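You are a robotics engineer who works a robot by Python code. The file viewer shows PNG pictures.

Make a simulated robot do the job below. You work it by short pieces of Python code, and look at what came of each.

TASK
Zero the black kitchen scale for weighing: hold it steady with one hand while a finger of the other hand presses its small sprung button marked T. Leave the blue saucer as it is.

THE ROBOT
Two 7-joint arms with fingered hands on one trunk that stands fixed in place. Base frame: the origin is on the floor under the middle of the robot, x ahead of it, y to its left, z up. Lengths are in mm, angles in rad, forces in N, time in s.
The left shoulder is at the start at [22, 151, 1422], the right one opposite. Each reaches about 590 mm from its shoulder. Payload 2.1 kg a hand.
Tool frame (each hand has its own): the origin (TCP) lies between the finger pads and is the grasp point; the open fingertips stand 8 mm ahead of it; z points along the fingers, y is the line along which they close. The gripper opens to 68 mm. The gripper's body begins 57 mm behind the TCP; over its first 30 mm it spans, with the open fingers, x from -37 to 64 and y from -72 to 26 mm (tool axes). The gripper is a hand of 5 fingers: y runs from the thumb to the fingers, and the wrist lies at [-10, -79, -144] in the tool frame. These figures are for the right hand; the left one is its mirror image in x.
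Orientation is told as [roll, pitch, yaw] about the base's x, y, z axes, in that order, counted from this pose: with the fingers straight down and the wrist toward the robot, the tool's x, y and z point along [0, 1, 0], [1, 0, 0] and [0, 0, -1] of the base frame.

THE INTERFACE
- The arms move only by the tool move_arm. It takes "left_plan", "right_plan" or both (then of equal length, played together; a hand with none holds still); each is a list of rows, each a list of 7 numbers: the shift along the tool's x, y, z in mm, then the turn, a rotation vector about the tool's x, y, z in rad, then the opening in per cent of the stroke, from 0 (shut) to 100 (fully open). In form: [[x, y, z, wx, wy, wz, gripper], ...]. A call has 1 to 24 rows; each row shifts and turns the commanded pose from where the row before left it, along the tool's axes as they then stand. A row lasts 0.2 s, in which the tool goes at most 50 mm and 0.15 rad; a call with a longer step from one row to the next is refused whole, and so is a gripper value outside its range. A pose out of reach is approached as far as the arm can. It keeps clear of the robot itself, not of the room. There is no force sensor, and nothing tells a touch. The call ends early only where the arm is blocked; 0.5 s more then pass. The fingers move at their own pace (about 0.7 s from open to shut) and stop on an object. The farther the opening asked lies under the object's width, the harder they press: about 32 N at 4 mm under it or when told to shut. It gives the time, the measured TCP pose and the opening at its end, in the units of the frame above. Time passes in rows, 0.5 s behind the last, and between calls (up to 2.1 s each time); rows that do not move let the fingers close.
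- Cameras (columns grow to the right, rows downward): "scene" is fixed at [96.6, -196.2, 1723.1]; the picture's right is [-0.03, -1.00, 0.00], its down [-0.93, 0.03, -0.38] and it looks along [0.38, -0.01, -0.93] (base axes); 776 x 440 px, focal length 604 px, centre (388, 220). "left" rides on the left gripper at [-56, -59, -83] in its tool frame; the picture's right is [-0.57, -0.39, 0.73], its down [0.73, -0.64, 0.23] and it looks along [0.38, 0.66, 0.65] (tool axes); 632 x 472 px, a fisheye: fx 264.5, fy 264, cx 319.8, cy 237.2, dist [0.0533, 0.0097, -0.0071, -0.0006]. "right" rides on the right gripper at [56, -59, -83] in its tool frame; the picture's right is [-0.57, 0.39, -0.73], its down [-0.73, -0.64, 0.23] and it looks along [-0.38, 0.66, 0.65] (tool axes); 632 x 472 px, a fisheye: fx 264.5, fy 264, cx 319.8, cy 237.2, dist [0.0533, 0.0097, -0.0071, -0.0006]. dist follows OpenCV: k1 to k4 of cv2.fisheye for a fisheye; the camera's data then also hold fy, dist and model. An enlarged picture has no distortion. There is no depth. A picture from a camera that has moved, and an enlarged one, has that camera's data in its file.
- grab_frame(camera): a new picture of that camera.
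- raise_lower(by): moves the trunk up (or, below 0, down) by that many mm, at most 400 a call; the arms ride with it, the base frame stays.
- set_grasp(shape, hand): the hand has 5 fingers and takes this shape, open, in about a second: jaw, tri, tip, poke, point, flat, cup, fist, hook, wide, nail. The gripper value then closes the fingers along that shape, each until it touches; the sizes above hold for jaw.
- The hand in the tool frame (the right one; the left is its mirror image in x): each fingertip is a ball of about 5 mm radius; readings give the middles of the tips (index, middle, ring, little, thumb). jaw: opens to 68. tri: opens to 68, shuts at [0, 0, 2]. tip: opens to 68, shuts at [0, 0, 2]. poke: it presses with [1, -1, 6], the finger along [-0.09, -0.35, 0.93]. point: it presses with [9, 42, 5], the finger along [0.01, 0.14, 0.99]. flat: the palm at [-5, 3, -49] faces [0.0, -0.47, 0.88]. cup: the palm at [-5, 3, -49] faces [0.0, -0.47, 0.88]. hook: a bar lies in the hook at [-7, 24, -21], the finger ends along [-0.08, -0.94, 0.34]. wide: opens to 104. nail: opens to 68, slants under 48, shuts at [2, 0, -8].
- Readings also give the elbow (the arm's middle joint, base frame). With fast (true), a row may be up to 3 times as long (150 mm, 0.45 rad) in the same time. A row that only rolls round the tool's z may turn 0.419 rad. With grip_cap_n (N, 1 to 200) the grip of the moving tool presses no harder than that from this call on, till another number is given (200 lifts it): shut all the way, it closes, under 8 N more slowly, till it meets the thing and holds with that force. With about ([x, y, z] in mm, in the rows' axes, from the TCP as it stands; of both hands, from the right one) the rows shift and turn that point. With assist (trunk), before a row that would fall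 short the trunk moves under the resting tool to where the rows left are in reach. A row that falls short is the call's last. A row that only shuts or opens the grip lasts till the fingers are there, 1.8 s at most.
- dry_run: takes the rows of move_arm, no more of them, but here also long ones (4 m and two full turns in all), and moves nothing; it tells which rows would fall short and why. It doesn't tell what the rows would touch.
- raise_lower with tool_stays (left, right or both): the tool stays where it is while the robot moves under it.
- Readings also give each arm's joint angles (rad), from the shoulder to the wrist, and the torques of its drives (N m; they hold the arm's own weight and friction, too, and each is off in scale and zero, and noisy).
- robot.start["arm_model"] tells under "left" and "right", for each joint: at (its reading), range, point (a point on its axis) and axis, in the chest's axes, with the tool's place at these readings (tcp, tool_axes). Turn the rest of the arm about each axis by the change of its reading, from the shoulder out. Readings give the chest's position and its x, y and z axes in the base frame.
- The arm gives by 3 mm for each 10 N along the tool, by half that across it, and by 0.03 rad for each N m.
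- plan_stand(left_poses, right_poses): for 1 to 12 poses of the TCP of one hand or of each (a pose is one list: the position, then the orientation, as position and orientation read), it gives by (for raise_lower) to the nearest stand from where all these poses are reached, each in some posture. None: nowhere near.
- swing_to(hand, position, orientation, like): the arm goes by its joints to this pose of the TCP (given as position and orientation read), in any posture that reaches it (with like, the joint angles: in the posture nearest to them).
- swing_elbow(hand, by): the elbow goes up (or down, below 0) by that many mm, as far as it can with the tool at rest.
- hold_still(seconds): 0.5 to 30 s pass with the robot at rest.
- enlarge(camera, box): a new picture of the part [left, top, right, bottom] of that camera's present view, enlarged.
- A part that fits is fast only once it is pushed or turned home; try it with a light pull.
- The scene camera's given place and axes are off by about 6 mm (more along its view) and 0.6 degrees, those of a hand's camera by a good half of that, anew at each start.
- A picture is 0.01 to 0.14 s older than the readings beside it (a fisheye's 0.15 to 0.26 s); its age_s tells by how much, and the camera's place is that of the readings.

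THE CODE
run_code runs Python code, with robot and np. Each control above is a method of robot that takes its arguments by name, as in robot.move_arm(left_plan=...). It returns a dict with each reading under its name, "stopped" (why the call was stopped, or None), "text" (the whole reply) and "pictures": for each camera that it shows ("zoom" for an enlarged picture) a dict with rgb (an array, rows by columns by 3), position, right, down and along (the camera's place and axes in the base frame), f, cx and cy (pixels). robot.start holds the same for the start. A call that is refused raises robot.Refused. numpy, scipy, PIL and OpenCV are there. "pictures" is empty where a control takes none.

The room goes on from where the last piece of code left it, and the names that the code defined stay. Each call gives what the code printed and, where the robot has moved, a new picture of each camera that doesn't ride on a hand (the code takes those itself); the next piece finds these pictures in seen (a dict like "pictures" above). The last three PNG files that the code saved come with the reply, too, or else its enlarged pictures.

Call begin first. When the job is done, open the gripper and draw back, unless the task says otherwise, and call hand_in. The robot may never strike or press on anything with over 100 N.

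Request:
begin()

```text
The code runs in /workdir/runs/start0.
clock: 0.0
left_position: [207.2, -25.6, 1101.9]
left_orientation: [0.002, 0.003, 0.0]
left_gripper_width: 67.3
left_shape: jaw
left_fingertips: [[-4.7, 38.7, 1.6], [7.5, 39.1, 2.8], [18.2, 39.8, 0.1], [27.7, 36.7, -12.6], [0.1, -39.5, 1.2]]
left_joint angles: [0.059, 0.182, -1.115, 2.046, -0.454, -1.604, 1.052]
left_joint torques: [1.41, -1.15, 0.49, 2.2, -0.16, 0.1, -0.01]
left_elbow: [46.4, 168.6, 1200.0]
right_position: [239.9, -267.2, 1090.0]
right_orientation: [0.0, 0.002, 0.002]
right_gripper_width: 67.6
right_shape: jaw
right_fingertips: [[3.9, 37.7, 1.3], [-7.2, 39.2, 3.0], [-18.0, 39.2, 0.7], [-28.0, 37.1, -12.0], [0.1, -38.9, 0.6]]
right_joint angles: [-0.543, 0.745, 0.15, 2.046, 0.538, -0.846, 0.286]
right_joint torques: [0.57, 2.71, 1.94, 1.65, -0.06, 0.23, 0.02]
right_elbow: [-39.0, -303.3, 1276.3]
trunk travel left (down, up): [-661.0, 243.0]
chest position: [4.9, -1.4, 1423.3]
chest axes: [[1.0, 0.0, -0.0087], [0.0, 1.0, 0.0016], [0.0087, -0.0016, 1.0]]
at 0 s; pictures: scene
```

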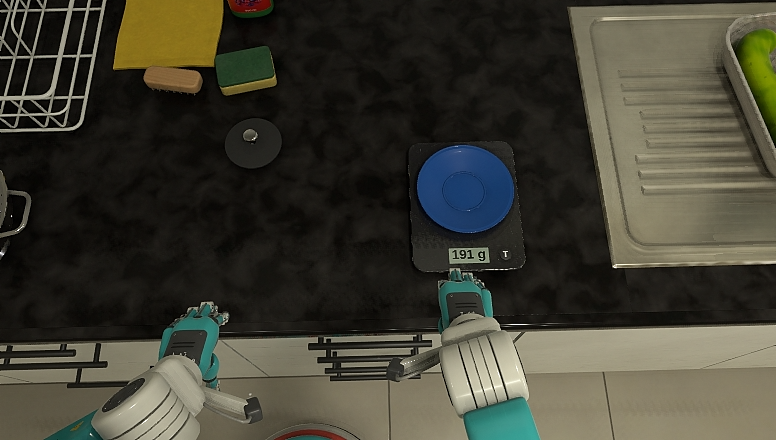

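```python
from PIL import Image
import json
print(robot.start.keys())
print(robot.start['arm_model'])
s=robot.start['pictures']['scene']
print({k:v for k,v in s.items() if k!='rgb'})
z=robot.enlarge(camera='scene',box=[390,125,550,285])
Image.fromarray(z['pictures']['zoom']['rgb']).save('z.png')
print({k:v for k,v in z['pictures']['zoom'].items() if k!='rgb'})
r=robot.grab_frame(camera='right'); l=robot.grab_frame(camera='left')
print(r['text'])
R0=r['pictures']['right'];L0=l['pictures']['left']
print({k:v for k,v in R0.items() if k!='rgb'})
print({k:v for k,v in L0.items() if k!='rgb'})
Image.fromarray(R0['rgb']).save('r.png');Image.fromarray(L0['rgb']).save('l.png')
```

```text
dict_keys(['stopped', 'text', 'clock', 'left_position', 'left_orientation', 'left_gripper_width', 'left_shape', 'left_fingertips', 'left_joint angles', 'left_joint torques', 'left_elbow', 'right_position', 'right_orientation', 'right_gripper_width', 'right_shape', 'right_fingertips', 'right_joint angles', 'right_joint torques', 'right_elbow', 'trunk travel left (down, up)', 'chest position', 'chest axes', 'pictures', 'arm_model'])
{'left': {'at': [0.05864, 0.18082, -1.11596, 2.04465, -0.45326, -1.60448, 1.05331], 'range': [[-1.15192, 2.96706], [-0.40143, 2.56563], [-2.56563, 2.56563], [0.03491, 2.51327], [-2.86234, 2.86234], [-2.00713, 2.00713], [-3.00197, 3.00197]], 'point': [[17.9, 93.9, 0.1], [17.9, 153.1, 0.0], [21.8, 164.7, -64.4], [42.2, 169.6, -217.9], [72.7, 107.4, -220.4], [123.7, -11.6, -175.2], [157.2, -11.7, -218.8]], 'axis': [[0.0, -1.0, 0.0016], [0.9982, 0.0001, 0.0601], [-0.0591, -0.1782, 0.9822], [-0.8919, -0.4324, -0.1321], [-0.3719, 0.8678, -0.3295], [-0.6892, -0.4959, -0.5282], [-0.6089, 0.0014, 0.7932]], 'slides': [False, False, False, False, False, False, False], 'tcp': [204.2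, -21.7, -318.3], 'tool_axes': [[-0.0002, 1.0, -0.002], [1.0, 0.0002, 0.009], [0.009, -0.002, -1.0]]}, 'right': {'at': [-0.5421, 0.74456, 0.1494, 2.04465, 0.53739, -0.84666, 0.28554], 'range': [[-1.15192, 2.96706], [-0.40143, 2.56563], [-2.56563, 2.56563], [0.03491, 2.51327], [-2.86234, 2.86234], [-2.00713, 2.00713], [-3.00197, 3.00197]], 'point': [[17.9, -89.5, 0.4], [17.9, -148.6, 0.4], [-6.9, -193.1, -40.8], [-41.9, -299.6, -147.7], [22.7, -302.6, -172.5], [156.2, -273.5, -184.7], [189.6, -273.6, -228.3]], 'axis': [[0.0, -1.0, 0.0016], [-0.8573, 0.0008, 0.5147], [-0.3786, -0.6786, -0.6295], [0.2173, -0.7262, 0.6522], [0.9733, 0.2117, -0.0886], [0.2245, -0.9587, 0.1749], [0.6089, -0.0022, -0.7932]], 'slides': [False, False, False, False, False, False, False], 'tcp': [236.7, -264.0, -327.8], 'tool_axes': [[-0.0011, 1.0, -0.0036], [1.0, 0.0011, 0.0089], [0.0089, -0.0035, -1.0]]}}
{'position': array([  96.6, -196.2, 1723.1]), 'right': array([-0.0278, -0.9996,  0.    ]), 'down': array([-0.9265,  0.0258, -0.3753]), 'along': array([ 0.3751, -0.0104, -0.9269]), 'f': 604.4, 'cx': 388.0, 'cy': 220.0, 'age_s': 0.099}
{'position': array([  96.6, -196.2, 1723.1]), 'right': array([-0.0278, -0.9996,  0.    ]), 'down': array([-0.9265,  0.0258, -0.3753]), 'along': array([ 0.3751, -0.0104, -0.9269]), 'f': 1662.2, 'cx': 162.5, 'cy': 261.2, 'age_s': 0.099}
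taken
{'position': array([ 179.9, -210.6, 1173.2]), 'right': array([ 0.3896, -0.565 ,  0.7274]), 'down': array([-0.6391, -0.7345, -0.2282]), 'along': array([ 0.6632, -0.376 , -0.6472]), 'f': 264.5, 'cx': 319.8, 'cy': 237.2, 'fy': 264.0, 'dist': array([ 0.0533,  0.0097, -0.0071, -0.0006]), 'model': 'fisheye', 'age_s': 0.23}
{'position': array([ 148.6,  -81.5, 1184.1]), 'right': array([-0.388 , -0.5666, -0.727 ]), 'down': array([-0.6408,  0.7327, -0.229 ]), 'along': array([ 0.6624,  0.377 , -0.6473]), 'f': 264.5, 'cx': 319.8, 'cy': 237.2, 'fy': 264.0, 'dist': array([ 0.0533,  0.0097, -0.0071, -0.0006]), 'model': 'fisheye', 'age_s': 0.246}
at 0 s; pictures: z.png, r.png, l.png
```

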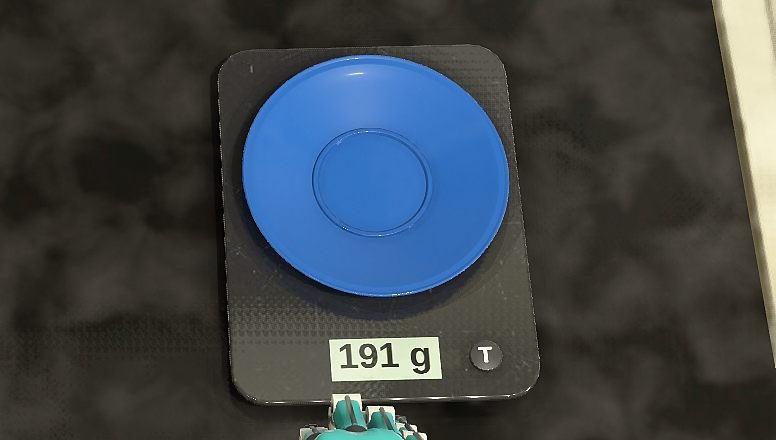

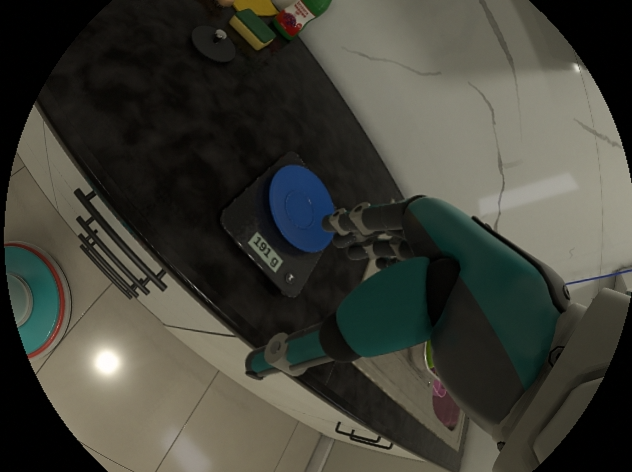

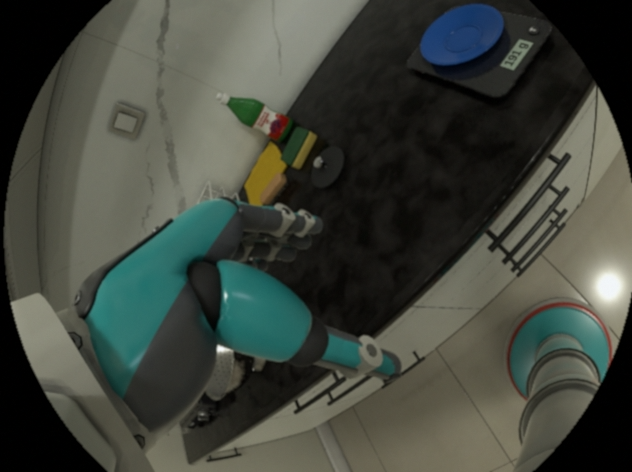

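```python
ZS=z['pictures']['zoom']
a=robot.enlarge(camera='right',box=[205,140,365,310]); ZR=a['pictures']['zoom']
b=robot.enlarge(camera='left',box=[395,0,565,115]); ZL=b['pictures']['zoom']
for n,p in (('zr',ZR),('zl',ZL)):
    Image.fromarray(p['rgb']).save(n+'.png'); print(p['rgb'].shape,{k:v for k,v in p.items() if k!='rgb'})
```

```text
(632, 632, 3) {'position': array([ 179.9, -210.6, 1173.2]), 'right': array([ 0.3896, -0.565 ,  0.7274]), 'down': array([-0.6391, -0.7345, -0.2282]), 'along': array([ 0.6632, -0.376 , -0.6472]), 'f': 898.4, 'cx': 449.7, 'cy': 364.0, 'age_s': 0.23}
(632, 632, 3) {'position': array([ 148.6,  -81.5, 1184.1]), 'right': array([-0.388 , -0.5666, -0.727 ]), 'down': array([-0.6408,  0.7327, -0.229 ]), 'along': array([ 0.6624,  0.377 , -0.6473]), 'f': 344.5, 'cx': -107.0, 'cy': 738.7, 'age_s': 0.246}
at 0 s; pictures: zr.png, zl.png
```

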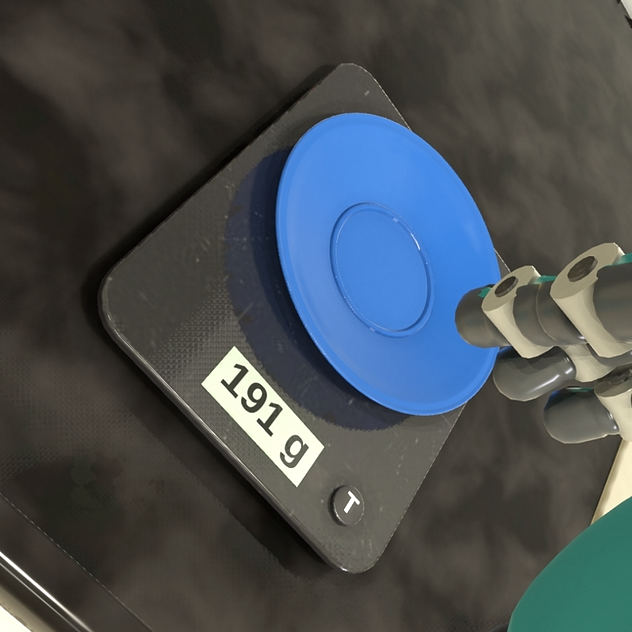

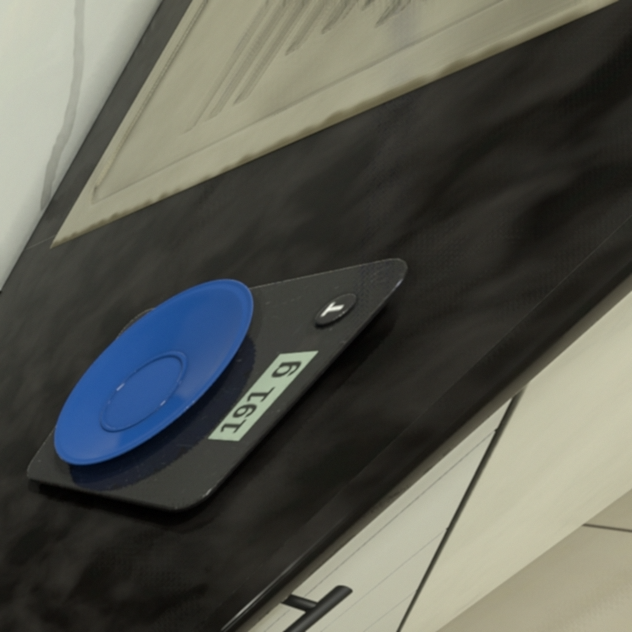

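```python
import cv2
np.set_printoptions(precision=2,suppress=True)
def ray(p,u,v):
    if p.get('model')=='fisheye':
        K=np.array([[p['f'],0,p['cx']],[0,p['fy'],p['cy']],[0,0,1.]])
        x,y=cv2.fisheye.undistortPoints(np.array([[[u,v]]],float),K,np.array(p['dist'],float))[0,0]
    else:
        x=(u-p['cx'])/p['f'];y=(v-p['cy'])/p['f']
    d=p['right']*x+p['down']*y+p['along']
    return np.array(p['position'],float),d/np.linalg.norm(d)
def tri(obs):
    A=np.zeros((3,3));b=np.zeros(3);rs=[ray(*o) for o in obs]
    for o,d in rs:
        M=np.eye(3)-np.outer(d,d);A+=M;b+=M@o
    X=np.linalg.solve(A,b)
    return X,[round(float(np.linalg.norm(np.cross(X-o,d))),1) for o,d in rs]
def onz(p,u,v,z):
    o,d=ray(p,u,v);return o+d*(z-o[2])/d[2]
def proj(p,X):
    d=np.array(X,float)-p['position'];c=np.array([d@p['right'],d@p['down'],d@p['along']])
    if p.get('model')=='fisheye':
        K=np.array([[p['f'],0,p['cx']],[0,p['fy'],p['cy']],[0,0,1.]])
        return cv2.fisheye.distortPoints((c[:2]/c[2]).reshape(1,1,2),K,np.array(p['dist'],float))[0,0]
    return np.array([p['cx']+p['f']*c[0]/c[2],p['cy']+p['f']*c[1]/c[2]])
F={'T':[(486,355),(349,504),(335,308.5)],
'dTL':[(330,339),(235,346),(208,439)],
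'dTR':[(439,336.5),(324,447),(280,354)],
'dBR':[(442,378.5),(297,487),(318,351)],
'dBL':[(332,381.5),(201.5,384),(239,441)]}
for k,v in F.items():
    obs=[(p,*uv) for p,uv in zip((ZS,ZR,ZL),v)]
    print(k,tri(obs),tri(obs[:2]),tri(obs[1:]))
```

```text
T (array([ 377.32, -376.29,  880.99]), [1.3, 2.7, 3.1]) (array([ 380.83, -377.12,  876.57]), [1.1, 1.1]) (array([ 368.32, -367.06,  892.7 ]), [2.0, 2.0])
dTL (array([ 389.21, -294.18,  878.4 ]), [1.5, 2.2, 3.0]) (array([ 392.32, -294.05,  875.12]), [0.9, 0.9]) (array([ 381.96, -289.87,  886.96]), [1.9, 1.9])
dTR (array([ 389.29, -352.59,  878.5 ]), [1.3, 2.5, 2.8]) (array([ 392.9 , -353.28,  873.77]), [1.1, 1.1]) (array([ 380.31, -344.75,  889.59]), [1.7, 1.7])
dBR (array([ 365.47, -352.03,  879.23]), [1.2, 2.3, 2.7]) (array([ 368.57, -352.66,  875.12]), [0.9, 0.9]) (array([ 358.74, -345.57,  888.39]), [1.8, 1.8])
dBL (array([ 364.96, -293.58,  879.52]), [1.5, 2.1, 3.0]) (array([ 367.88, -293.53,  876.29]), [0.8, 0.8]) (array([ 359.23, -289.87,  886.88]), [2.0, 2.0])
at 0 s; pictures: none, as the robot has not moved
```

```python
for n,uv in dict(BL=(232,404),BR=(542,398),TR=(504,43),TL=(217,50)).items(): print(n,onz(ZS,*uv,877))
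for n,uv in dict(L=(243,180),R=(509,175),B=(385,297),T=(365,55)).items(): print(n,onz(ZS,*uv,895))
print('counter edge',onz(s,388,330,855),onz(s,600,325,855))
def bright(p,g=0.5): return (255*(p['rgb']/255.)**g).astype(np.uint8)
Image.fromarray(bright(ZR)).save('zr.png');Image.fromarray(bright(ZL)).save('zl.png');Image.fromarray(bright(ZS)).save('z.png')
```

```text
BL [ 356.25 -240.29  877.  ]
BR [ 354.99 -405.12  877.  ]
TR [ 569.97 -407.48  877.  ]
TL [ 569.98 -240.9   877.  ]
L [ 478.5  -250.95  895.  ]
R [ 477.46 -397.07  895.  ]
B [ 407.85 -323.43  895.  ]
T [ 554.37 -323.54  895.  ]
counter edge [ 276.71 -201.18  855.  ] [ 275.45 -508.18  855.  ]
at 0 s; pictures: zr.png, zl.png, z.png
```

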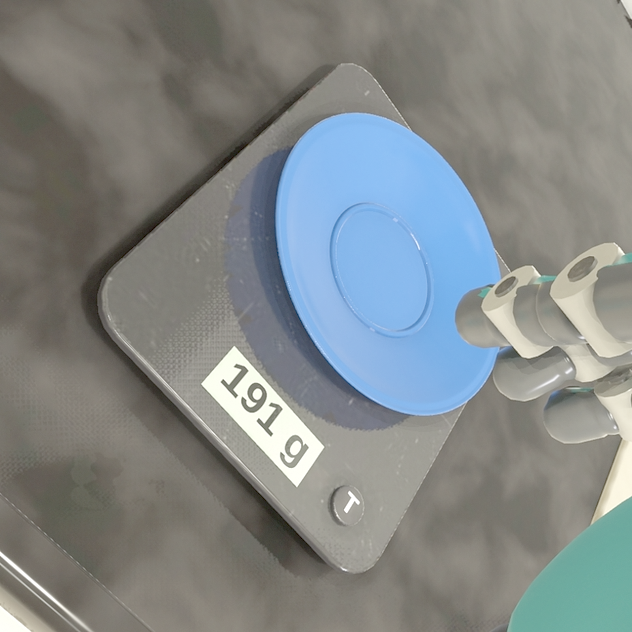

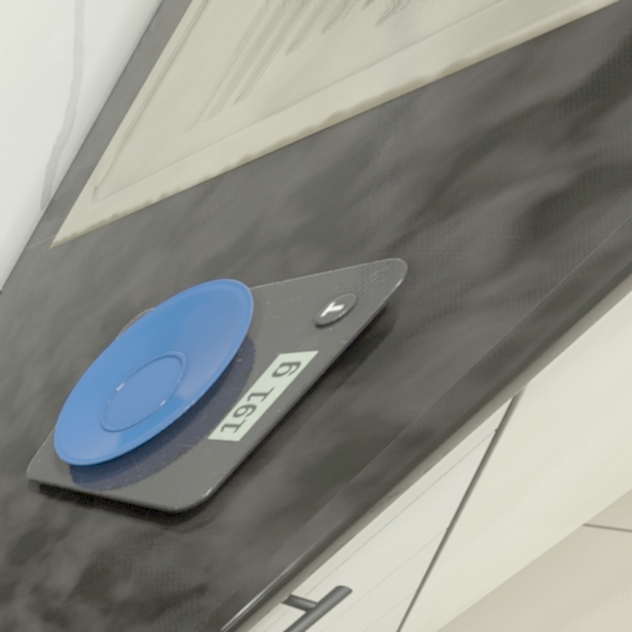

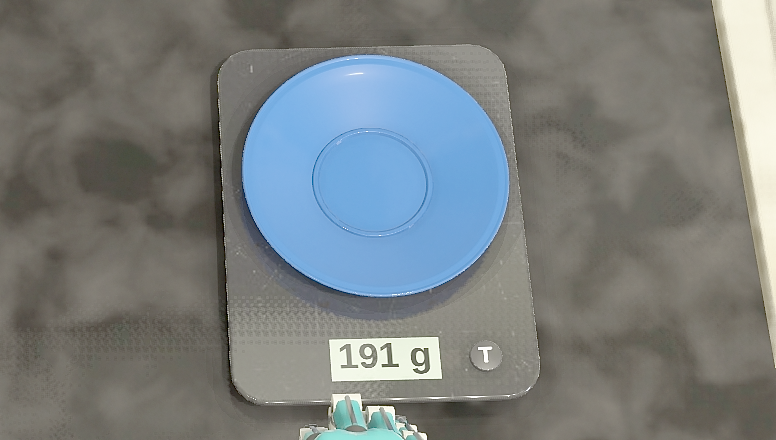

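```python
from scipy.spatial.transform import Rotation as Rot
RB=np.array([[0,1,0],[1,0,0],[0,0,-1.]]).T
def Rm(o): return Rot.from_euler('xyz',o).as_matrix()@RB
def ori(R): return Rot.from_matrix(R@RB.T).as_euler('xyz')
for yaw in (-0.4,-0.8,-1.2,-1.57):
  for pitch in (0,-0.3,0.3):
    try:
        r=robot.plan_stand(left_poses=[[375,-245,868,0,pitch,yaw],[375,-245,950,0,pitch,yaw]],right_poses=[[379,-376,880,0,0,0.2],[379,-376,960,0,0,0.2]])
        print(yaw,pitch,r['text'])
    except robot.Refused as e: print(yaw,pitch,e)
```

```text
-0.4 0 by: None
-0.4 -0.3 by: None
-0.4 0.3 by: None
-0.8 0 by: None
-0.8 -0.3 by: None
-0.8 0.3 by: None
-1.2 0 by: None
-1.2 -0.3 by: None
-1.2 0.3 by: None
-1.57 0 by: None
-1.57 -0.3 by: None
-1.57 0.3 by: None
at 0 s; pictures: scene
```

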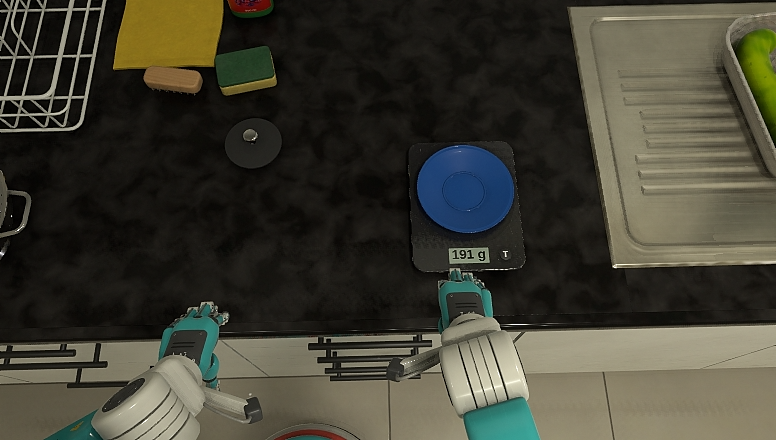

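```python
print('R',robot.plan_stand(right_poses=[[379,-376,880,0,0,0.0],[379,-376,960,0,0,0.0]])['text'])
print('R',robot.plan_stand(right_poses=[[379,-376,880,0,-0.3,-0.3],[379,-376,960,0,-0.3,-0.3]])['text'])
for yaw in (-0.5,-0.85,-1.2):
  for pitch in (-0.3,-0.5,-0.7,-0.9,-1.1):
    r=robot.plan_stand(left_poses=[[375,-245,875,0,pitch,yaw]])
    r2=robot.plan_stand(left_poses=[[375,-245,875,0,pitch,yaw]],right_poses=[[379,-376,880,0,0,0.0],[379,-376,940,0,0,0.0]])
    print(yaw,pitch,Rm([0,pitch,yaw])[:,2],r['text'],r2['text'])
```

```text
R by: -400.0
R by: -300.0
-0.5 -0.3 [ 0.26 -0.14 -0.96] by: None by: None
-0.5 -0.5 [ 0.42 -0.23 -0.88] by: None by: None
-0.5 -0.7 [ 0.57 -0.31 -0.76] by: -500.0 by: -500.0
-0.5 -0.9 [ 0.69 -0.38 -0.62] by: -500.0 by: -500.0
-0.5 -1.1 [ 0.78 -0.43 -0.45] by: -600.0 by: -500.0
-0.85 -0.3 [ 0.2  -0.22 -0.96] by: -500.0 by: -400.0
-0.85 -0.5 [ 0.32 -0.36 -0.88] by: -500.0 by: -400.0
-0.85 -0.7 [ 0.43 -0.48 -0.76] by: -500.0 by: -500.0
-0.85 -0.9 [ 0.52 -0.59 -0.62] by: -500.0 by: -500.0
-0.85 -1.1 [ 0.59 -0.67 -0.45] by: -600.0 by: -500.0
-1.2 -0.3 [ 0.11 -0.28 -0.96] by: None by: None
-1.2 -0.5 [ 0.17 -0.45 -0.88] by: -500.0 by: -400.0
-1.2 -0.7 [ 0.23 -0.6  -0.76] by: -500.0 by: -500.0
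-1.2 -0.9 [ 0.28 -0.73 -0.62] by: -500.0 by: -500.0
-1.2 -1.1 [ 0.32 -0.83 -0.45] by: -600.0 by: -500.0
at 0 s; pictures: scene
```

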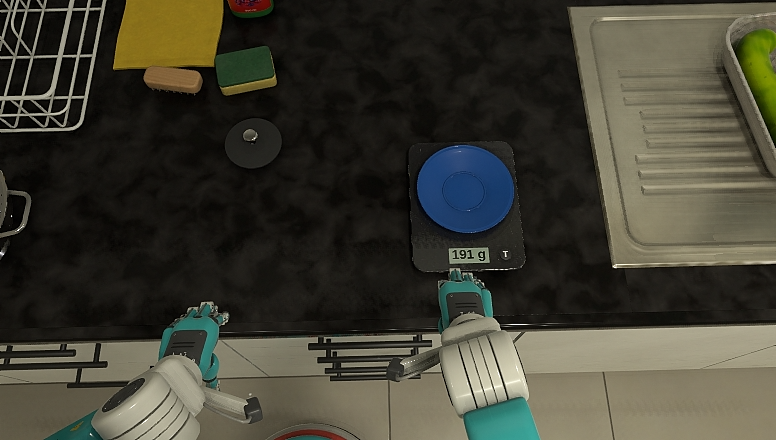

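```python
def show(r):
    print('stopped',r['stopped'],'t',r['clock'])
    for h in ('left','right'):
        print(h,r[h+'_position'],r[h+'_orientation'],'w',r[h+'_gripper_width'],'elb',r[h+'_elbow'],'\n   q',r[h+'_joint angles'],'tq',r[h+'_joint torques'])
    print('chest',r['chest position'],r['chest axes'][0],r['trunk travel left (down, up)'])
    global last; last=r
r=robot.raise_lower(by=-90);show(r)
r=robot.raise_lower(by=-130,tool_stays='both');show(r)
```

```text
stopped None t 1.6
left [206.3, -25.3, 1012.6] [0.002, 0.003, 0.0] w 67.3 elb [47.0, 168.4, 1114.7] 
   q [0.063, 0.183, -1.122, 2.047, -0.461, -1.606, 1.058] tq [0.98, -0.79, 0.35, 2.0, -0.18, 0.16, 0.03]
right [237.5, -266.6, 1000.7] [0.0, 0.002, 0.002] w 67.6 elb [-42.6, -301.8, 1183.2] 
   q [-0.546, 0.74, 0.155, 2.047, 0.536, -0.838, 0.283] tq [0.96, 2.34, 1.68, 1.45, -0.13, 0.29, -0.02]
chest [5.7, -2.9, 1334.9] [0.9998, 0.0, -0.0196] [-571.0, 333.0]
stopped None t 2.5
left [206.2, -25.2, 1012.5] [0.002, 0.003, 0.0] w 67.3 elb [45.4, 164.8, 1102.0] 
   q [0.07, 0.169, -1.115, 2.101, -0.461, -1.663, 1.021] tq [1.33, -1.29, 0.46, 1.93, -0.16, 0.19, 0.03]
right [237.4, -266.5, 1000.5] [0.0, 0.002, 0.002] w 67.6 elb [-41.9, -305.6, 1178.1] 
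   q [-0.569, 0.766, 0.192, 2.105, 0.555, -0.878, 0.307] tq [0.87, 2.63, 1.67, 1.35, -0.14, 0.29, -0.02]
chest [6.2, -0.9, 1320.1] [0.9998, 0.0, -0.0218] [-560.0, 344.0]
at 3 s; pictures: scene
```

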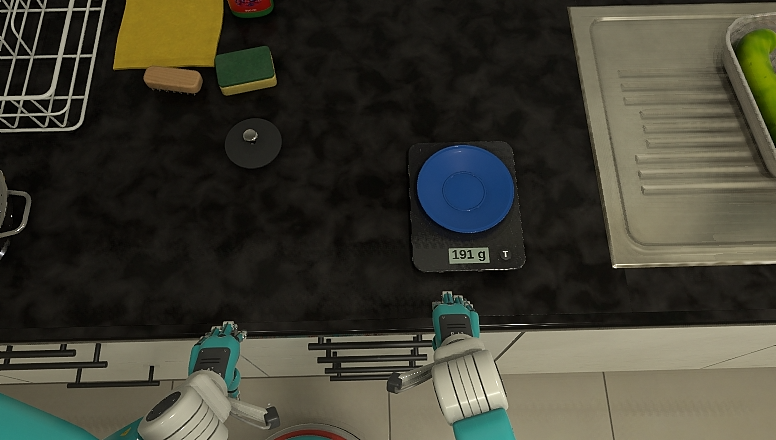

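```python
print(r['text'])
```

```text
clock: 2.5
left_position: [206.2, -25.2, 1012.5]
left_orientation: [0.002, 0.003, 0.0]
left_gripper_width: 67.3
left_shape: jaw
left_fingertips: [[-4.7, 38.7, 1.6], [7.5, 39.1, 2.8], [18.2, 39.8, 0.1], [27.7, 36.7, -12.6], [0.1, -39.5, 1.2]]
left_joint angles: [0.07, 0.169, -1.115, 2.101, -0.461, -1.663, 1.021]
left_joint torques: [1.33, -1.29, 0.46, 1.93, -0.16, 0.19, 0.03]
left_elbow: [45.4, 164.8, 1102.0]
left hand out of reach, approached as far as the arm can: row 1
right_position: [237.4, -266.5, 1000.5]
right_orientation: [0.0, 0.002, 0.002]
right_gripper_width: 67.6
right_shape: jaw
right_fingertips: [[3.9, 37.7, 1.3], [-7.2, 39.2, 3.0], [-18.0, 39.2, 0.7], [-28.0, 37.1, -12.0], [0.1, -38.9, 0.6]]
right_joint angles: [-0.569, 0.766, 0.192, 2.105, 0.555, -0.878, 0.307]
right_joint torques: [0.87, 2.63, 1.67, 1.35, -0.14, 0.29, -0.02]
right_elbow: [-41.9, -305.6, 1178.1]
trunk travel left (down, up): [-560.0, 344.0]
chest position: [6.2, -0.9, 1320.1]
chest axes: [[0.9998, 0.0, -0.0218], [0.0, 1.0, 0.0016], [0.0218, -0.0016, 0.9998]]
at 3 s; pictures: none, as the robot has not moved
```

```python
def pose(h,r=None):
    r=r or last
    return np.array(r[h+'_position'],float),Rm(r[h+'_orientation'])
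def rows(p0,R0,p1,R1,g,n=None,step=30,ang=0.12):
    p1=np.array(p1,float)
    rv=Rot.from_matrix(R0.T@R1).as_rotvec()
    if n is None: n=max(1,int(np.ceil(max(np.linalg.norm(p1-p0)/step,np.linalg.norm(rv)/ang))))
    out=[];R=R0.copy();dR=Rot.from_rotvec(rv/n).as_matrix()
    for i in range(n):
        out.append([*map(float,R.T@(p1-p0)/n),*map(float,rv/n),g]);R=R@dR
    return out
G={'left':100,'right':100}
def plans(step=30,ang=0.12,**t):
    n=1
    for h,(p,o) in t.items():
        R1=Rm(o) if np.ndim(o)==1 else o
        n=max(n,len(rows(*pose(h),p,R1,G[h],step=step,ang=ang)))
    return {h+'_plan':rows(*pose(h),p,(Rm(o) if np.ndim(o)==1 else o),G[h],n=n) for h,(p,o) in t.items()}
def notes(r):
    for l in r['text'].split('\n'):
        if not l.startswith(('left_','right_','clock','chest','trunk travel')): print('  >>',l)
def go(step=30,ang=0.12,**t):
    r=robot.move_arm(**plans(step,ang,**t));show(r);notes(r);return r
def dry(**t):
    print(robot.dry_run(**plans(**t))['text'])
dry(left=([320,-110,1040],[0,-0.55,-0.75]),right=([350,-370,1030],[0,-0.3,0]))
```

```text
every row is in reach
left fingertips at the last pose, as now bent (base frame): [[341.0, -134.0, 1058.0], [349.0, -127.0, 1058.0], [356.0, -118.0, 1060.0], [357.0, -105.0, 1070.0], [295.0, -86.0, 1019.0]]
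right fingertips at the last pose, as now bent (base frame): [[387.0, -366.0, 1041.0], [388.0, -377.0, 1040.0], [388.0, -388.0, 1043.0], [382.0, -398.0, 1054.0], [313.0, -370.0, 1019.0]]
at 3 s; pictures: scene
```

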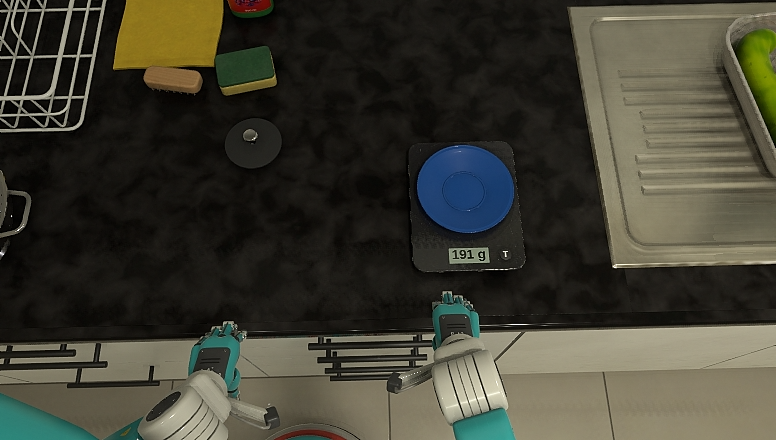

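```python
go(left=([320,-110,1020],[0,-0.55,-0.75]),right=([350,-370,1010],[0,-0.3,0]))
r=robot.raise_lower(by=-150,tool_stays='both');show(r);notes(r)
```

```text
stopped None t 5.2
left [320.1, -110.5, 1019.0] [0.003, -0.552, -0.751] w 67.8 elb [125.4, 177.7, 1126.8] 
   q [0.463, 0.22, -1.199, 1.583, -0.318, -0.525, 0.883] tq [3.11, -0.68, 1.45, 2.41, -0.12, 0.14, 0.0]
right [351.0, -370.8, 1010.8] [0.001, -0.297, -0.002] w 67.9 elb [43.6, -331.0, 1195.0] 
   q [-0.023, 0.99, -0.138, 1.326, 1.344, -0.354, -0.375] tq [2.11, 5.06, 2.58, 1.25, -0.01, 0.32, 0.05]
chest [8.9, -1.7, 1321.4] [0.9997, 0.0001, -0.0231] [-560.0, 344.0]
  >> left joints allow a turn about the tool's z of: [2.618, -0.524]
  >> right joints allow a turn about the tool's z of: [0.0, 0.0]
stopped None t 8.1
left [320.3, -109.9, 1020.7] [0.003, -0.552, -0.751] w 67.8 elb [191.7, 181.8, 1022.7] 
   q [0.836, 0.253, -1.162, 2.119, 0.113, -1.141, 0.77] tq [3.98, -0.36, 1.91, 1.27, -0.21, 0.29, 0.0]
right [351.2, -369.9, 1011.4] [0.001, -0.297, -0.002] w 67.9 elb [27.3, -362.3, 1112.3] 
   q [-0.419, 1.253, 0.55, 1.791, 1.246, -0.733, 0.073] tq [2.4, 4.59, 2.69, 0.42, 0.0, 0.38, 0.02]
chest [16.7, -2.9, 1173.2] [0.9981, 0.0001, -0.0622] [-410.0, 494.0]
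at 8 s; pictures: scene
```

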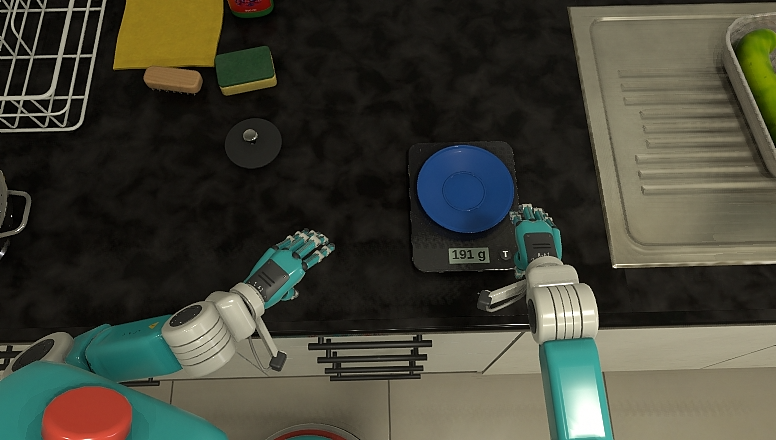

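```python
def grab(c): return robot.grab_frame(camera=c)['pictures'][c]
def zoom(c,X,half):
    p=grab(c);u,v=proj(p,X);H,W=p['rgb'].shape[:2]
    box=[int(max(0,u-half)),int(max(0,v-half)),int(min(W,u+half)),int(min(H,v+half))]
    return robot.enlarge(camera=c,box=box)['pictures']['zoom']
def save(p,n,g=0.6): Image.fromarray(bright(p,g)).save(n+'.png')
L1=grab('left');save(L1,'l')
ZR1=zoom('right',[385,-330,877],130);save(ZR1,'zr')
ZL1=zoom('left',[410,-300,877],90);save(ZL1,'zl')
```

```text
at 8 s; pictures: l.png, zr.png, zl.png
```

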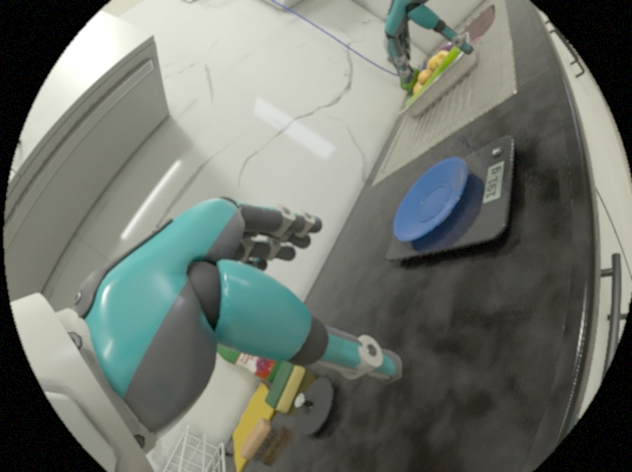

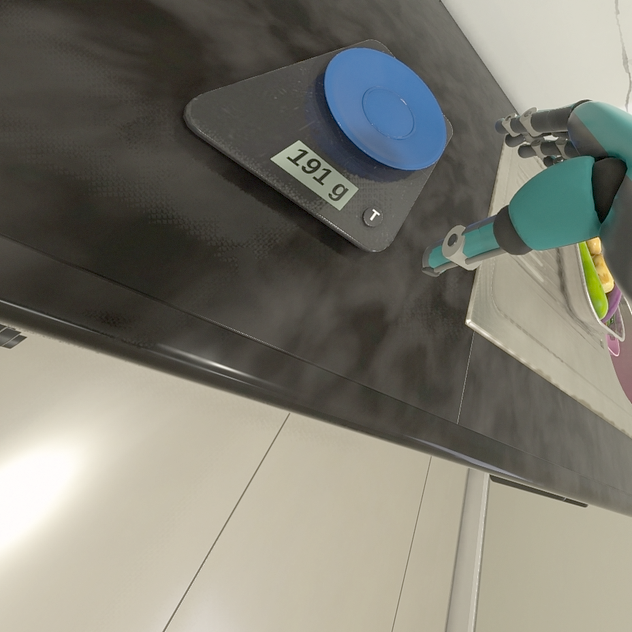

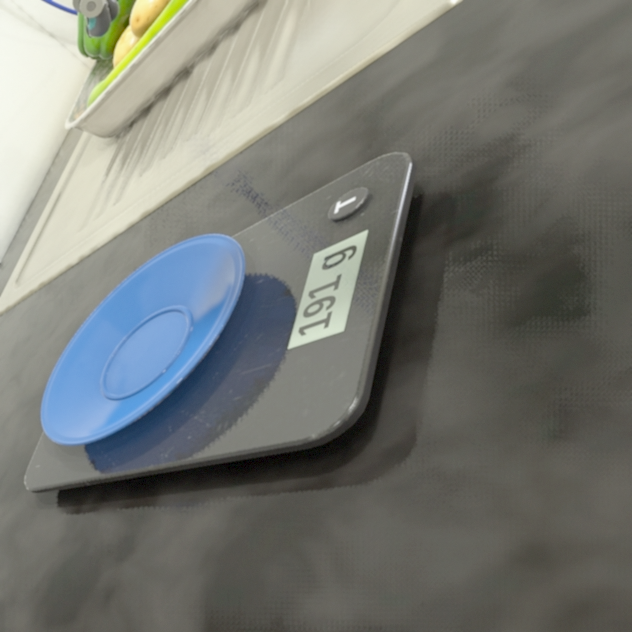

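```python
F2={'T':[(373,216),(348,203)],'dTL':[(299,140),(288,349)],'dTR':[(358.5,188),(314,254)],'dBR':[(339.5,210),(369,229)],'dBL':[(271,159),(344,331)]}
for k in F:
    obs=[(p,*uv) for p,uv in zip((ZS,ZR,ZL,ZR1,ZL1),F[k]+F2[k])]
    print(k,tri(obs),'R only',tri([obs[1],obs[3]]),'L only',tri([obs[2],obs[4]]),'new',tri(obs[3:]))
print('drainer',tri([(s,613,267),(ZR1,467,323),(ZL1,452,4)]),tri([(s,613,267),(ZR1,467,323)]))
ZL2=zoom('left',[365,-245,870],40);save(ZL2,'zl',0.45)
ZR2=zoom('right',[365,-360,870],45);save(ZR2,'zr',0.45)
```

```text
T (array([ 379.12, -378.68,  875.65]), [1.3, 3.6, 3.6, 1.2, 4.4]) R only (array([ 385.49, -380.81,  869.11]), [1.2, 1.2]) L only (array([ 387.17, -396.19,  861.77]), [1.4, 1.4]) new (array([ 379.55, -380.36,  872.2 ]), [2.6, 2.6])
dTL (array([ 391.34, -295.92,  872.96]), [1.5, 3.4, 3.2, 1.1, 3.9]) R only (array([ 397.24, -295.47,  867.16]), [1.0, 1.0]) L only (array([ 400.54, -309.21,  858.63]), [0.9, 0.9]) new (array([ 391.29, -296.64,  870.66]), [2.3, 2.3])
dTR (array([ 391.09, -354.42,  873.72]), [1.1, 3.1, 3.4, 1.5, 4.1]) R only (array([ 397.68, -355.66,  867.07]), [0.6, 0.6]) L only (array([ 400.1 , -370.71,  859.64]), [1.2, 1.2]) new (array([ 391.37, -355.26,  871.1 ]), [2.7, 2.7])
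dBR (array([ 367.36, -354.32,  873.77]), [1.2, 3.1, 3.2, 1.5, 4.2]) R only (array([ 372.76, -355.56,  868.11]), [0.9, 0.9]) L only (array([ 374.1 , -369.14,  860.95]), [1.5, 1.5]) new (array([ 367.73, -355.73,  870.55]), [2.7, 2.7])
dBL (array([ 367.71, -295.9 ,  872.8 ]), [1.5, 3.4, 3.3, 1.6, 3.6]) R only (array([ 373.63, -295.81,  866.1 ]), [1.0, 1.0]) L only (array([ 375.48, -309.03,  858.76]), [0.9, 0.9]) new (array([ 368.16, -297.07,  869.95]), [2.3, 2.3])
drainer (array([ 362.69, -542.79,  854.54]), [0.9, 2.1, 1.5]) (array([ 361.43, -539.68,  859.92]), [0.6, 0.6])
at 8 s; pictures: zl.png, zr.png
```

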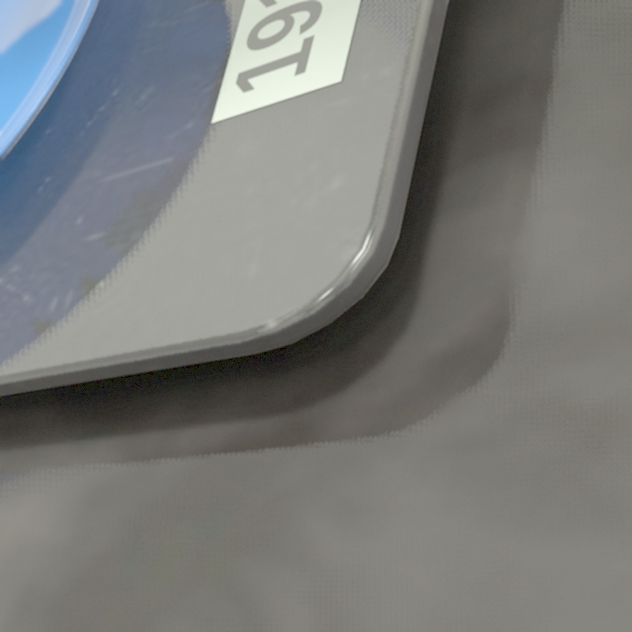

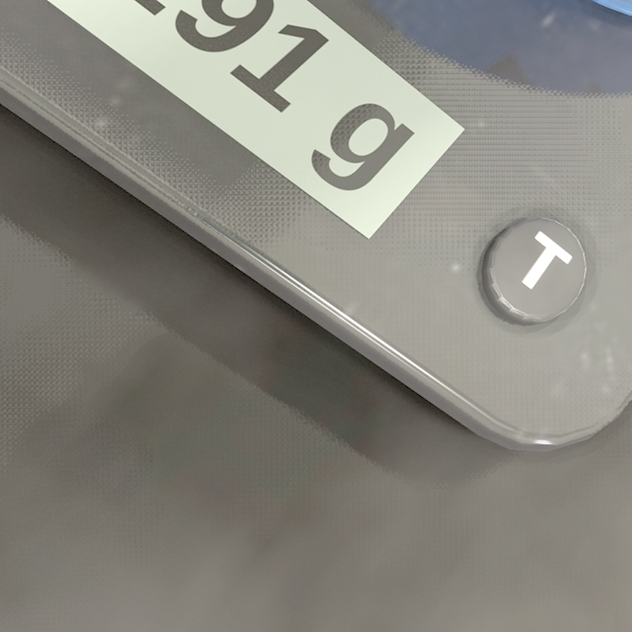

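```python
go(left=([340,-180,975],[0,-0.55,-0.85]),right=([365,-385,975],[0,-0.3,0]))
r=robot.raise_lower(by=-110,tool_stays='both');show(r);notes(r)
r=robot.set_grasp(shape='poke',hand='right');show(r);notes(r);print(r['right_fingertips'])
ZR3=zoom('right',[385,-340,873],110);save(ZR3,'zr')
ZL3=zoom('left',[385,-300,873],90);save(ZL3,'zl')
R3=grab('right');save(R3,'r')
```

```text
stopped None t 10.0
left [339.5, -179.1, 974.6] [-0.005, -0.553, -0.846] w 67.8 elb [192.6, 127.4, 1021.9] 
   q [0.838, 0.009, -1.241, 1.632, 0.075, -0.815, 0.721] tq [4.78, -1.65, 1.99, 1.65, -0.1, 0.26, 0.0]
right [363.8, -385.1, 975.1] [0.001, -0.297, -0.002] w 67.9 elb [45.5, -367.2, 1121.5] 
   q [-0.265, 1.365, 0.18, 1.595, 1.391, -0.48, -0.026] tq [2.28, 4.7, 2.98, 0.61, -0.05, 0.29, 0.07]
chest [17.4, -3.0, 1171.2] [0.998, 0.0002, -0.0625] [-410.0, 494.0]
  >> left joints allow a turn about the tool's z of: [0.698, -0.698]
  >> right joints allow a turn about the tool's z of: [0.0, 0.0]
stopped None t 12.2
left [340.7, -180.9, 975.0] [-0.005, -0.553, -0.846] w 67.8 elb [237.7, 112.0, 958.4] 
   q [1.143, -0.066, -1.1, 1.829, 0.321, -1.192, 0.691] tq [4.65, -1.08, 1.97, 1.25, -0.23, 0.3, 0.03]
right [363.0, -385.9, 976.0] [0.002, -0.305, -0.002] w 67.9 elb [51.5, -367.8, 1025.7] 
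   q [-0.293, 1.358, 0.744, 1.717, 1.412, -0.972, 0.002] tq [1.79, 4.69, 2.6, 0.52, -0.1, 0.36, 0.02]
chest [30.0, -2.2, 1061.2] [0.9938, 0.0003, -0.1113] [-300.0, 604.0]
stopped None t 13.8
left [340.1, -179.6, 973.6] [-0.005, -0.553, -0.846] w 67.8 elb [237.7, 112.0, 958.4] 
   q [1.141, -0.066, -1.101, 1.829, 0.319, -1.19, 0.691] tq [5.03, -1.3, 2.24, 1.23, -0.16, 0.25, 0.0]
right [363.3, -386.6, 975.6] [0.002, -0.305, -0.002] w 0.1 elb [51.5, -367.8, 1025.7] 
   q [-0.293, 1.358, 0.742, 1.717, 1.412, -0.969, 0.002] tq [2.27, 5.1, 2.78, 0.45, 0.0, 0.29, 0.03]
chest [29.9, -2.1, 1061.3] [0.9938, 0.0003, -0.1111] [-300.0, 604.0]
[[1.3, 4.3, 3.3], [-5.9, -1.9, -26.3], [-16.1, -4.6, -34.1], [-25.1, -5.9, -37.8], [6.7, 1.1, -24.9]]
at 14 s; pictures: scene, zr.png, zl.png, r.png
```

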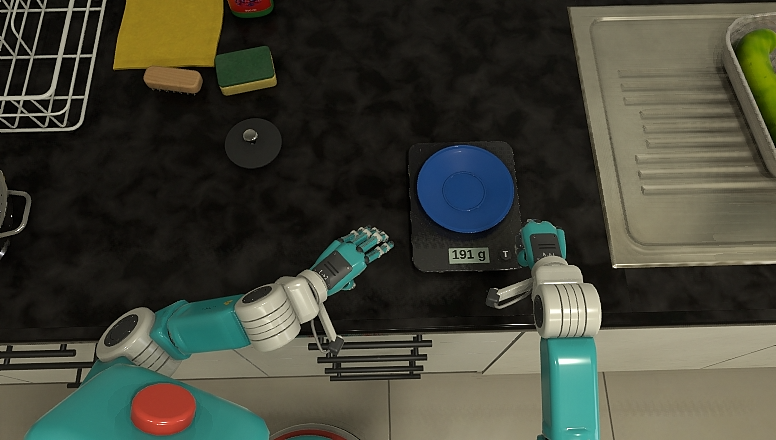

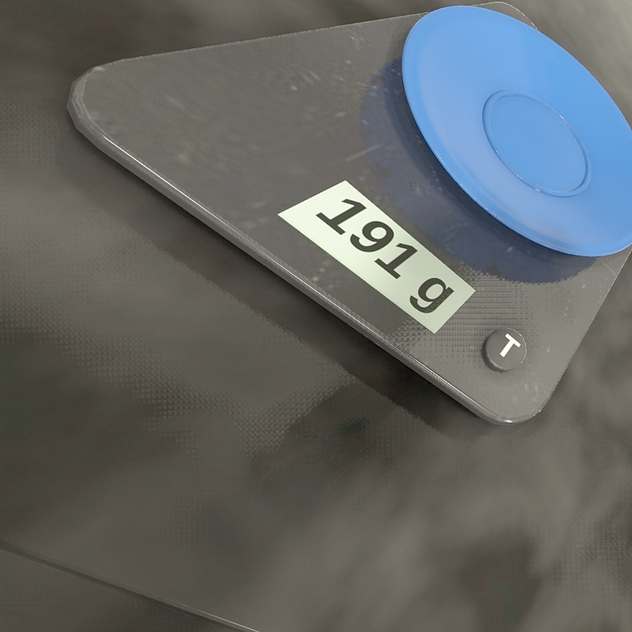

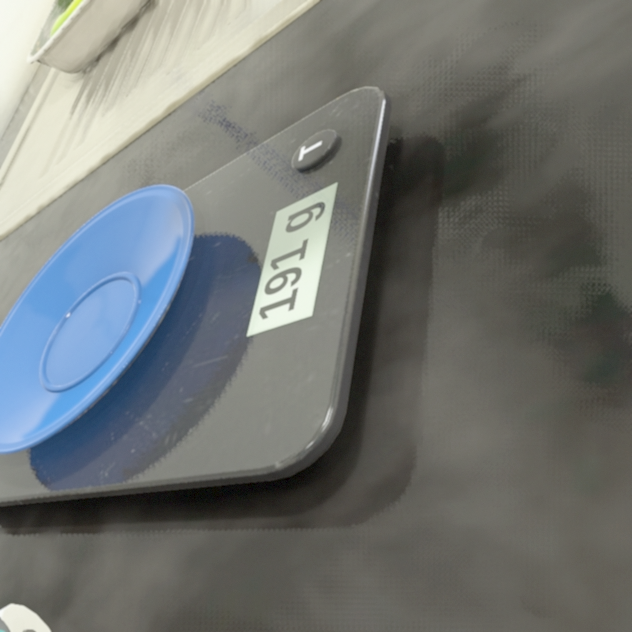

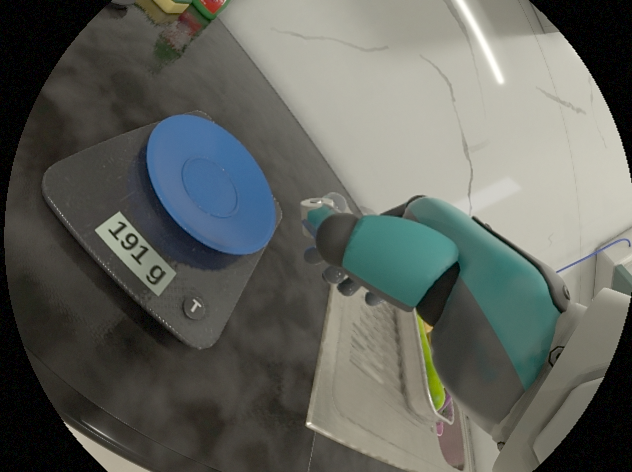

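```python
from scipy.optimize import least_squares
F3={'T':[(507,347),(314,148)],'dTL':[(345,179.5),(247,336.5)],'dTR':[(475.5,290),(276,212)],'dBR':[(435,333.5),(338,182)],'dBL':[(278,213.5),(312,317)]}
OBS=[]
for k in F:
    for p,c,uv in zip((ZS,ZR,ZL,ZR1,ZL1,ZR3,ZL3),'srlrlrl',F[k]+F2[k]+F3[k]): OBS.append((k,c,p,uv))
OBS+=[('dr','s',s,(613,267)),('dr','r',ZR1,(467,323)),('dr','l',ZL1,(452,4)),('dr','r',R3,(307,425))]
def corr(p,e):
    C=np.array([p['right'],p['down'],p['along']]).T
    C2=C@Rot.from_rotvec(e[:3]).as_matrix()
    q=dict(p);q['right'],q['down'],q['along']=C2.T;q['position']=p['position']+C@e[3:]
    return q
def BA():
    keys=sorted({o[0] for o in OBS})
    X0=np.array([tri([(o[2],*o[3]) for o in OBS if o[0]==k])[0] for k in keys])
    def res(x):
        E=dict(zip('srl',x[:18].reshape(3,6)));X=dict(zip(keys,x[18:].reshape(-1,3)));out=[]
        for k,c,p,uv in OBS:
            o,d=ray(corr(p,E[c]),*uv);v=X[k]-o
            out+=list(np.cross(v,d)/(1.0+0.001*np.linalg.norm(v)))
        out+=list(E['s'][:3]/0.007)+list(E['s'][3:]/np.array([4,4,7]))
        for c in 'rl': out+=list(E[c][:3]/0.005)+list(E[c][3:]/2.5)
        return np.array(out)
    sol=least_squares(res,np.r_[np.zeros(18),X0.ravel()],x_scale=np.r_[np.tile([.01]*3+[3]*3,3),np.ones(X0.size)])
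    E=dict(zip('srl',sol.x[:18].reshape(3,6)));X=dict(zip(keys,sol.x[18:].reshape(-1,3)))
    print('rms',np.sqrt(np.mean(sol.fun**2)))
    for c in E: print(c,E[c][:3]*1000,E[c][3:])
    for k in X: print(k,X[k])
    return E,X
E,X=BA()
zt=np.mean([X[k][2] for k in X if k[0]=='d' and k!='dr'])
for n,uv in dict(BL=(232,404),BR=(542,398),TR=(504,43),TL=(217,50)).items(): print(n,onz(corr(ZS,E['s']),*uv,zt))
for uv in [(0,498),(150,483),(280,465),(315,440),(332,405),(360,250),(382,100)]: print(uv,onz(corr(ZL3,E['l']),*uv,zt))
```

```text
rms 0.36440044394753013
s [ 0.92  1.79 -1.65] [ 0.47 -0.35 -1.08]
r [-1.83  2.57  1.65] [-0.68  2.17  1.75]
l [ 0.9  -3.14  1.14] [-2.18  1.3   2.4 ]
T [ 382.42 -381.27  872.24]
dBL [ 371.38 -297.78  869.08]
dBR [ 370.82 -356.94  870.  ]
dTL [ 394.94 -297.66  869.59]
dTR [ 394.66 -356.78  870.24]
dr [ 365.36 -546.48  852.37]
BL [ 359.6  -242.95  869.73]
BR [ 358.59 -409.58  869.73]
TR [ 575.99 -411.83  869.73]
TL [ 575.64 -243.4   869.73]
(0, 498) [ 521.67 -245.51  869.73]
(150, 483) [ 422.64 -244.12  869.73]
(280, 465) [ 372.58 -245.04  869.73]
(315, 440) [ 363.15 -251.65  869.73]
(332, 405) [ 359.82 -262.27  869.73]
(360, 250) [ 358.76 -319.31  869.73]
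(382, 100) [ 359.38 -392.09  869.73]
at 14 s; pictures: none, as the robot has not moved
```

```python
G['left']=42
r=robot.move_arm(left_plan=[[0,0,0,0,0,0,42]]);show(r);print(r['left_fingertips'])
def tips(h,r=None):
    r=r or last;p,R=pose(h,r);return p+np.array(r[h+'_fingertips'])@R.T
for pitch in (-0.3,-0.4,-0.5):
    print(pitch);dry(left=([374,-258,870],[0,pitch,-0.8]))
dry(right=([380,-381,876],[0,-0.3,0]))
```

```text
stopped None t 15.7
left [340.2, -180.0, 974.6] [-0.005, -0.553, -0.846] w 27.5 elb [236.5, 115.7, 956.7] 
   q [1.141, -0.063, -1.101, 1.836, 0.319, -1.194, 0.691] tq [4.82, -1.02, 2.29, 1.34, -0.13, 0.21, 0.0]
right [363.4, -386.6, 975.5] [0.002, -0.305, -0.002] w 0.1 elb [51.5, -367.8, 1025.7] 
   q [-0.293, 1.358, 0.742, 1.717, 1.412, -0.969, 0.002] tq [2.23, 4.93, 2.86, 0.52, -0.03, 0.28, 0.03]
chest [29.9, -2.1, 1061.3] [0.9938, 0.0003, -0.1111] [-300.0, 604.0]
[[-3.8, 18.7, 3.2], [7.3, 19.6, 1.3], [17.7, 18.6, 0.8], [28.7, 20.4, -7.6], [0.8, -20.7, 1.7]]
-0.3
left hand would fall short: row 5 (row 5: joint 2 at its end (1 is at the shoulder); short by 16.0 mm and 0.035 rad; no clear posture reaches the last pose from here; it does with the tool turned by [-0.384, -0.367, 0.0] rad about the base axes; with assist the robot looks for a place from which the rows are in reach)
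left fingertips at the last pose, as now bent (base frame): [[383.0, -274.0, 873.0], [391.0, -266.0, 874.0], [399.0, -258.0, 875.0], [405.0, -250.0, 883.0], [360.0, -244.0, 862.0]]
-0.4
left hand would fall short: row 5 (row 5: joint 2 at its end (1 is at the shoulder); short by 7.0 mm and 0.0 rad; the last pose is in reach with the trunk moved by -50.0 mm; with assist the robot looks for a place from which the rows are in reach)
left fingertips at the last pose, as now bent (base frame): [[383.0, -274.0, 874.0], [391.0, -266.0, 875.0], [398.0, -258.0, 877.0], [404.0, -249.0, 885.0], [361.0, -245.0, 860.0]]
-0.5
every row is in reach
left fingertips at the last pose, as now bent (base frame): [[383.0, -273.0, 876.0], [390.0, -265.0, 877.0], [398.0, -257.0, 879.0], [403.0, -248.0, 886.0], [362.0, -245.0, 858.0]]
every row is in reach
right fingertips at the last pose, as now bent (base frame): [[382.0, -378.0, 874.0], [369.0, -386.0, 904.0], [365.0, -396.0, 910.0], [363.0, -404.0, 913.0], [371.0, -376.0, 901.0]]
at 16 s; pictures: scene
```

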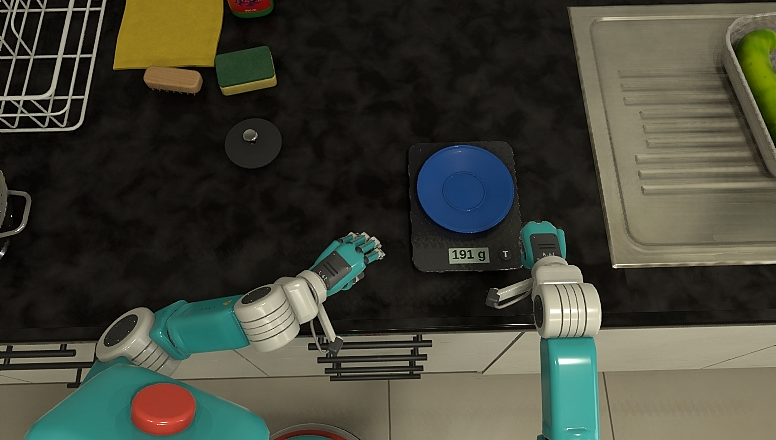

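```python
go(left=([362,-240,935],[0,-0.5,-0.8]),right=([378,-384,945],[0,-0.3,0]))
r=robot.raise_lower(by=-50,tool_stays='both');show(r);notes(r)
for pitch in (-0.4,-0.45):
    print(pitch);dry(left=([374,-258,866],[0,pitch,-0.8]))
dry(right=([380,-381,872],[0,-0.3,0]))
L4=grab('left');save(L4,'l');R4=grab('right');save(R4,'r')
```

```text
stopped None t 16.9
left [360.8, -239.6, 934.4] [0.0, -0.499, -0.804] w 27.5 elb [242.2, 71.1, 999.6] 
   q [1.356, -0.262, -1.389, 1.347, 0.333, -0.941, 0.967] tq [4.88, -0.78, 2.67, 1.22, -0.23, 0.14, -0.03]
right [378.1, -383.6, 944.0] [-0.008, -0.294, 0.0] w 0.1 elb [58.0, -369.5, 1037.0] 
   q [-0.328, 1.429, 0.579, 1.674, 1.417, -0.778, 0.037] tq [2.81, 4.37, 3.19, 0.46, 0.03, 0.23, -0.02]
chest [28.1, -3.6, 1060.7] [0.9937, 0.0003, -0.1118] [-300.0, 604.0]
  >> left joints allow a turn about the tool's z of: [0.524, -0.349]
  >> right joints allow a turn about the tool's z of: [2.967, -1.396]
stopped None t 18.3
left [361.5, -240.0, 934.9] [0.001, -0.5, -0.803] w 27.5 elb [249.7, 68.8, 977.9] 
   q [1.506, -0.279, -1.306, 1.389, 0.454, -1.047, 0.927] tq [4.95, -0.3, 2.33, 0.51, -0.24, 0.26, -0.01]
right [378.0, -384.3, 945.9] [-0.008, -0.297, 0.002] w 0.1 elb [64.4, -368.9, 993.6] 
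   q [-0.243, 1.457, 0.717, 1.676, 1.457, -0.97, 0.033] tq [2.02, 5.08, 2.64, 0.15, 0.0, 0.35, 0.03]
chest [34.7, -3.6, 1013.4] [0.9904, 0.0004, -0.1384] [-250.0, 654.0]
-0.4
every row is in reach
left fingertips at the last pose, as now bent (base frame): [[384.0, -273.0, 870.0], [391.0, -265.0, 871.0], [399.0, -257.0, 873.0], [404.0, -248.0, 881.0], [361.0, -244.0, 856.0]]
-0.45
every row is in reach
left fingertips at the last pose, as now bent (base frame): [[383.0, -273.0, 871.0], [391.0, -265.0, 872.0], [398.0, -256.0, 874.0], [404.0, -248.0, 882.0], [361.0, -244.0, 855.0]]
every row is in reach
right fingertips at the last pose, as now bent (base frame): [[382.0, -377.0, 869.0], [369.0, -386.0, 900.0], [365.0, -396.0, 905.0], [363.0, -404.0, 908.0], [371.0, -376.0, 896.0]]
at 18 s; pictures: scene, l.png, r.png
```

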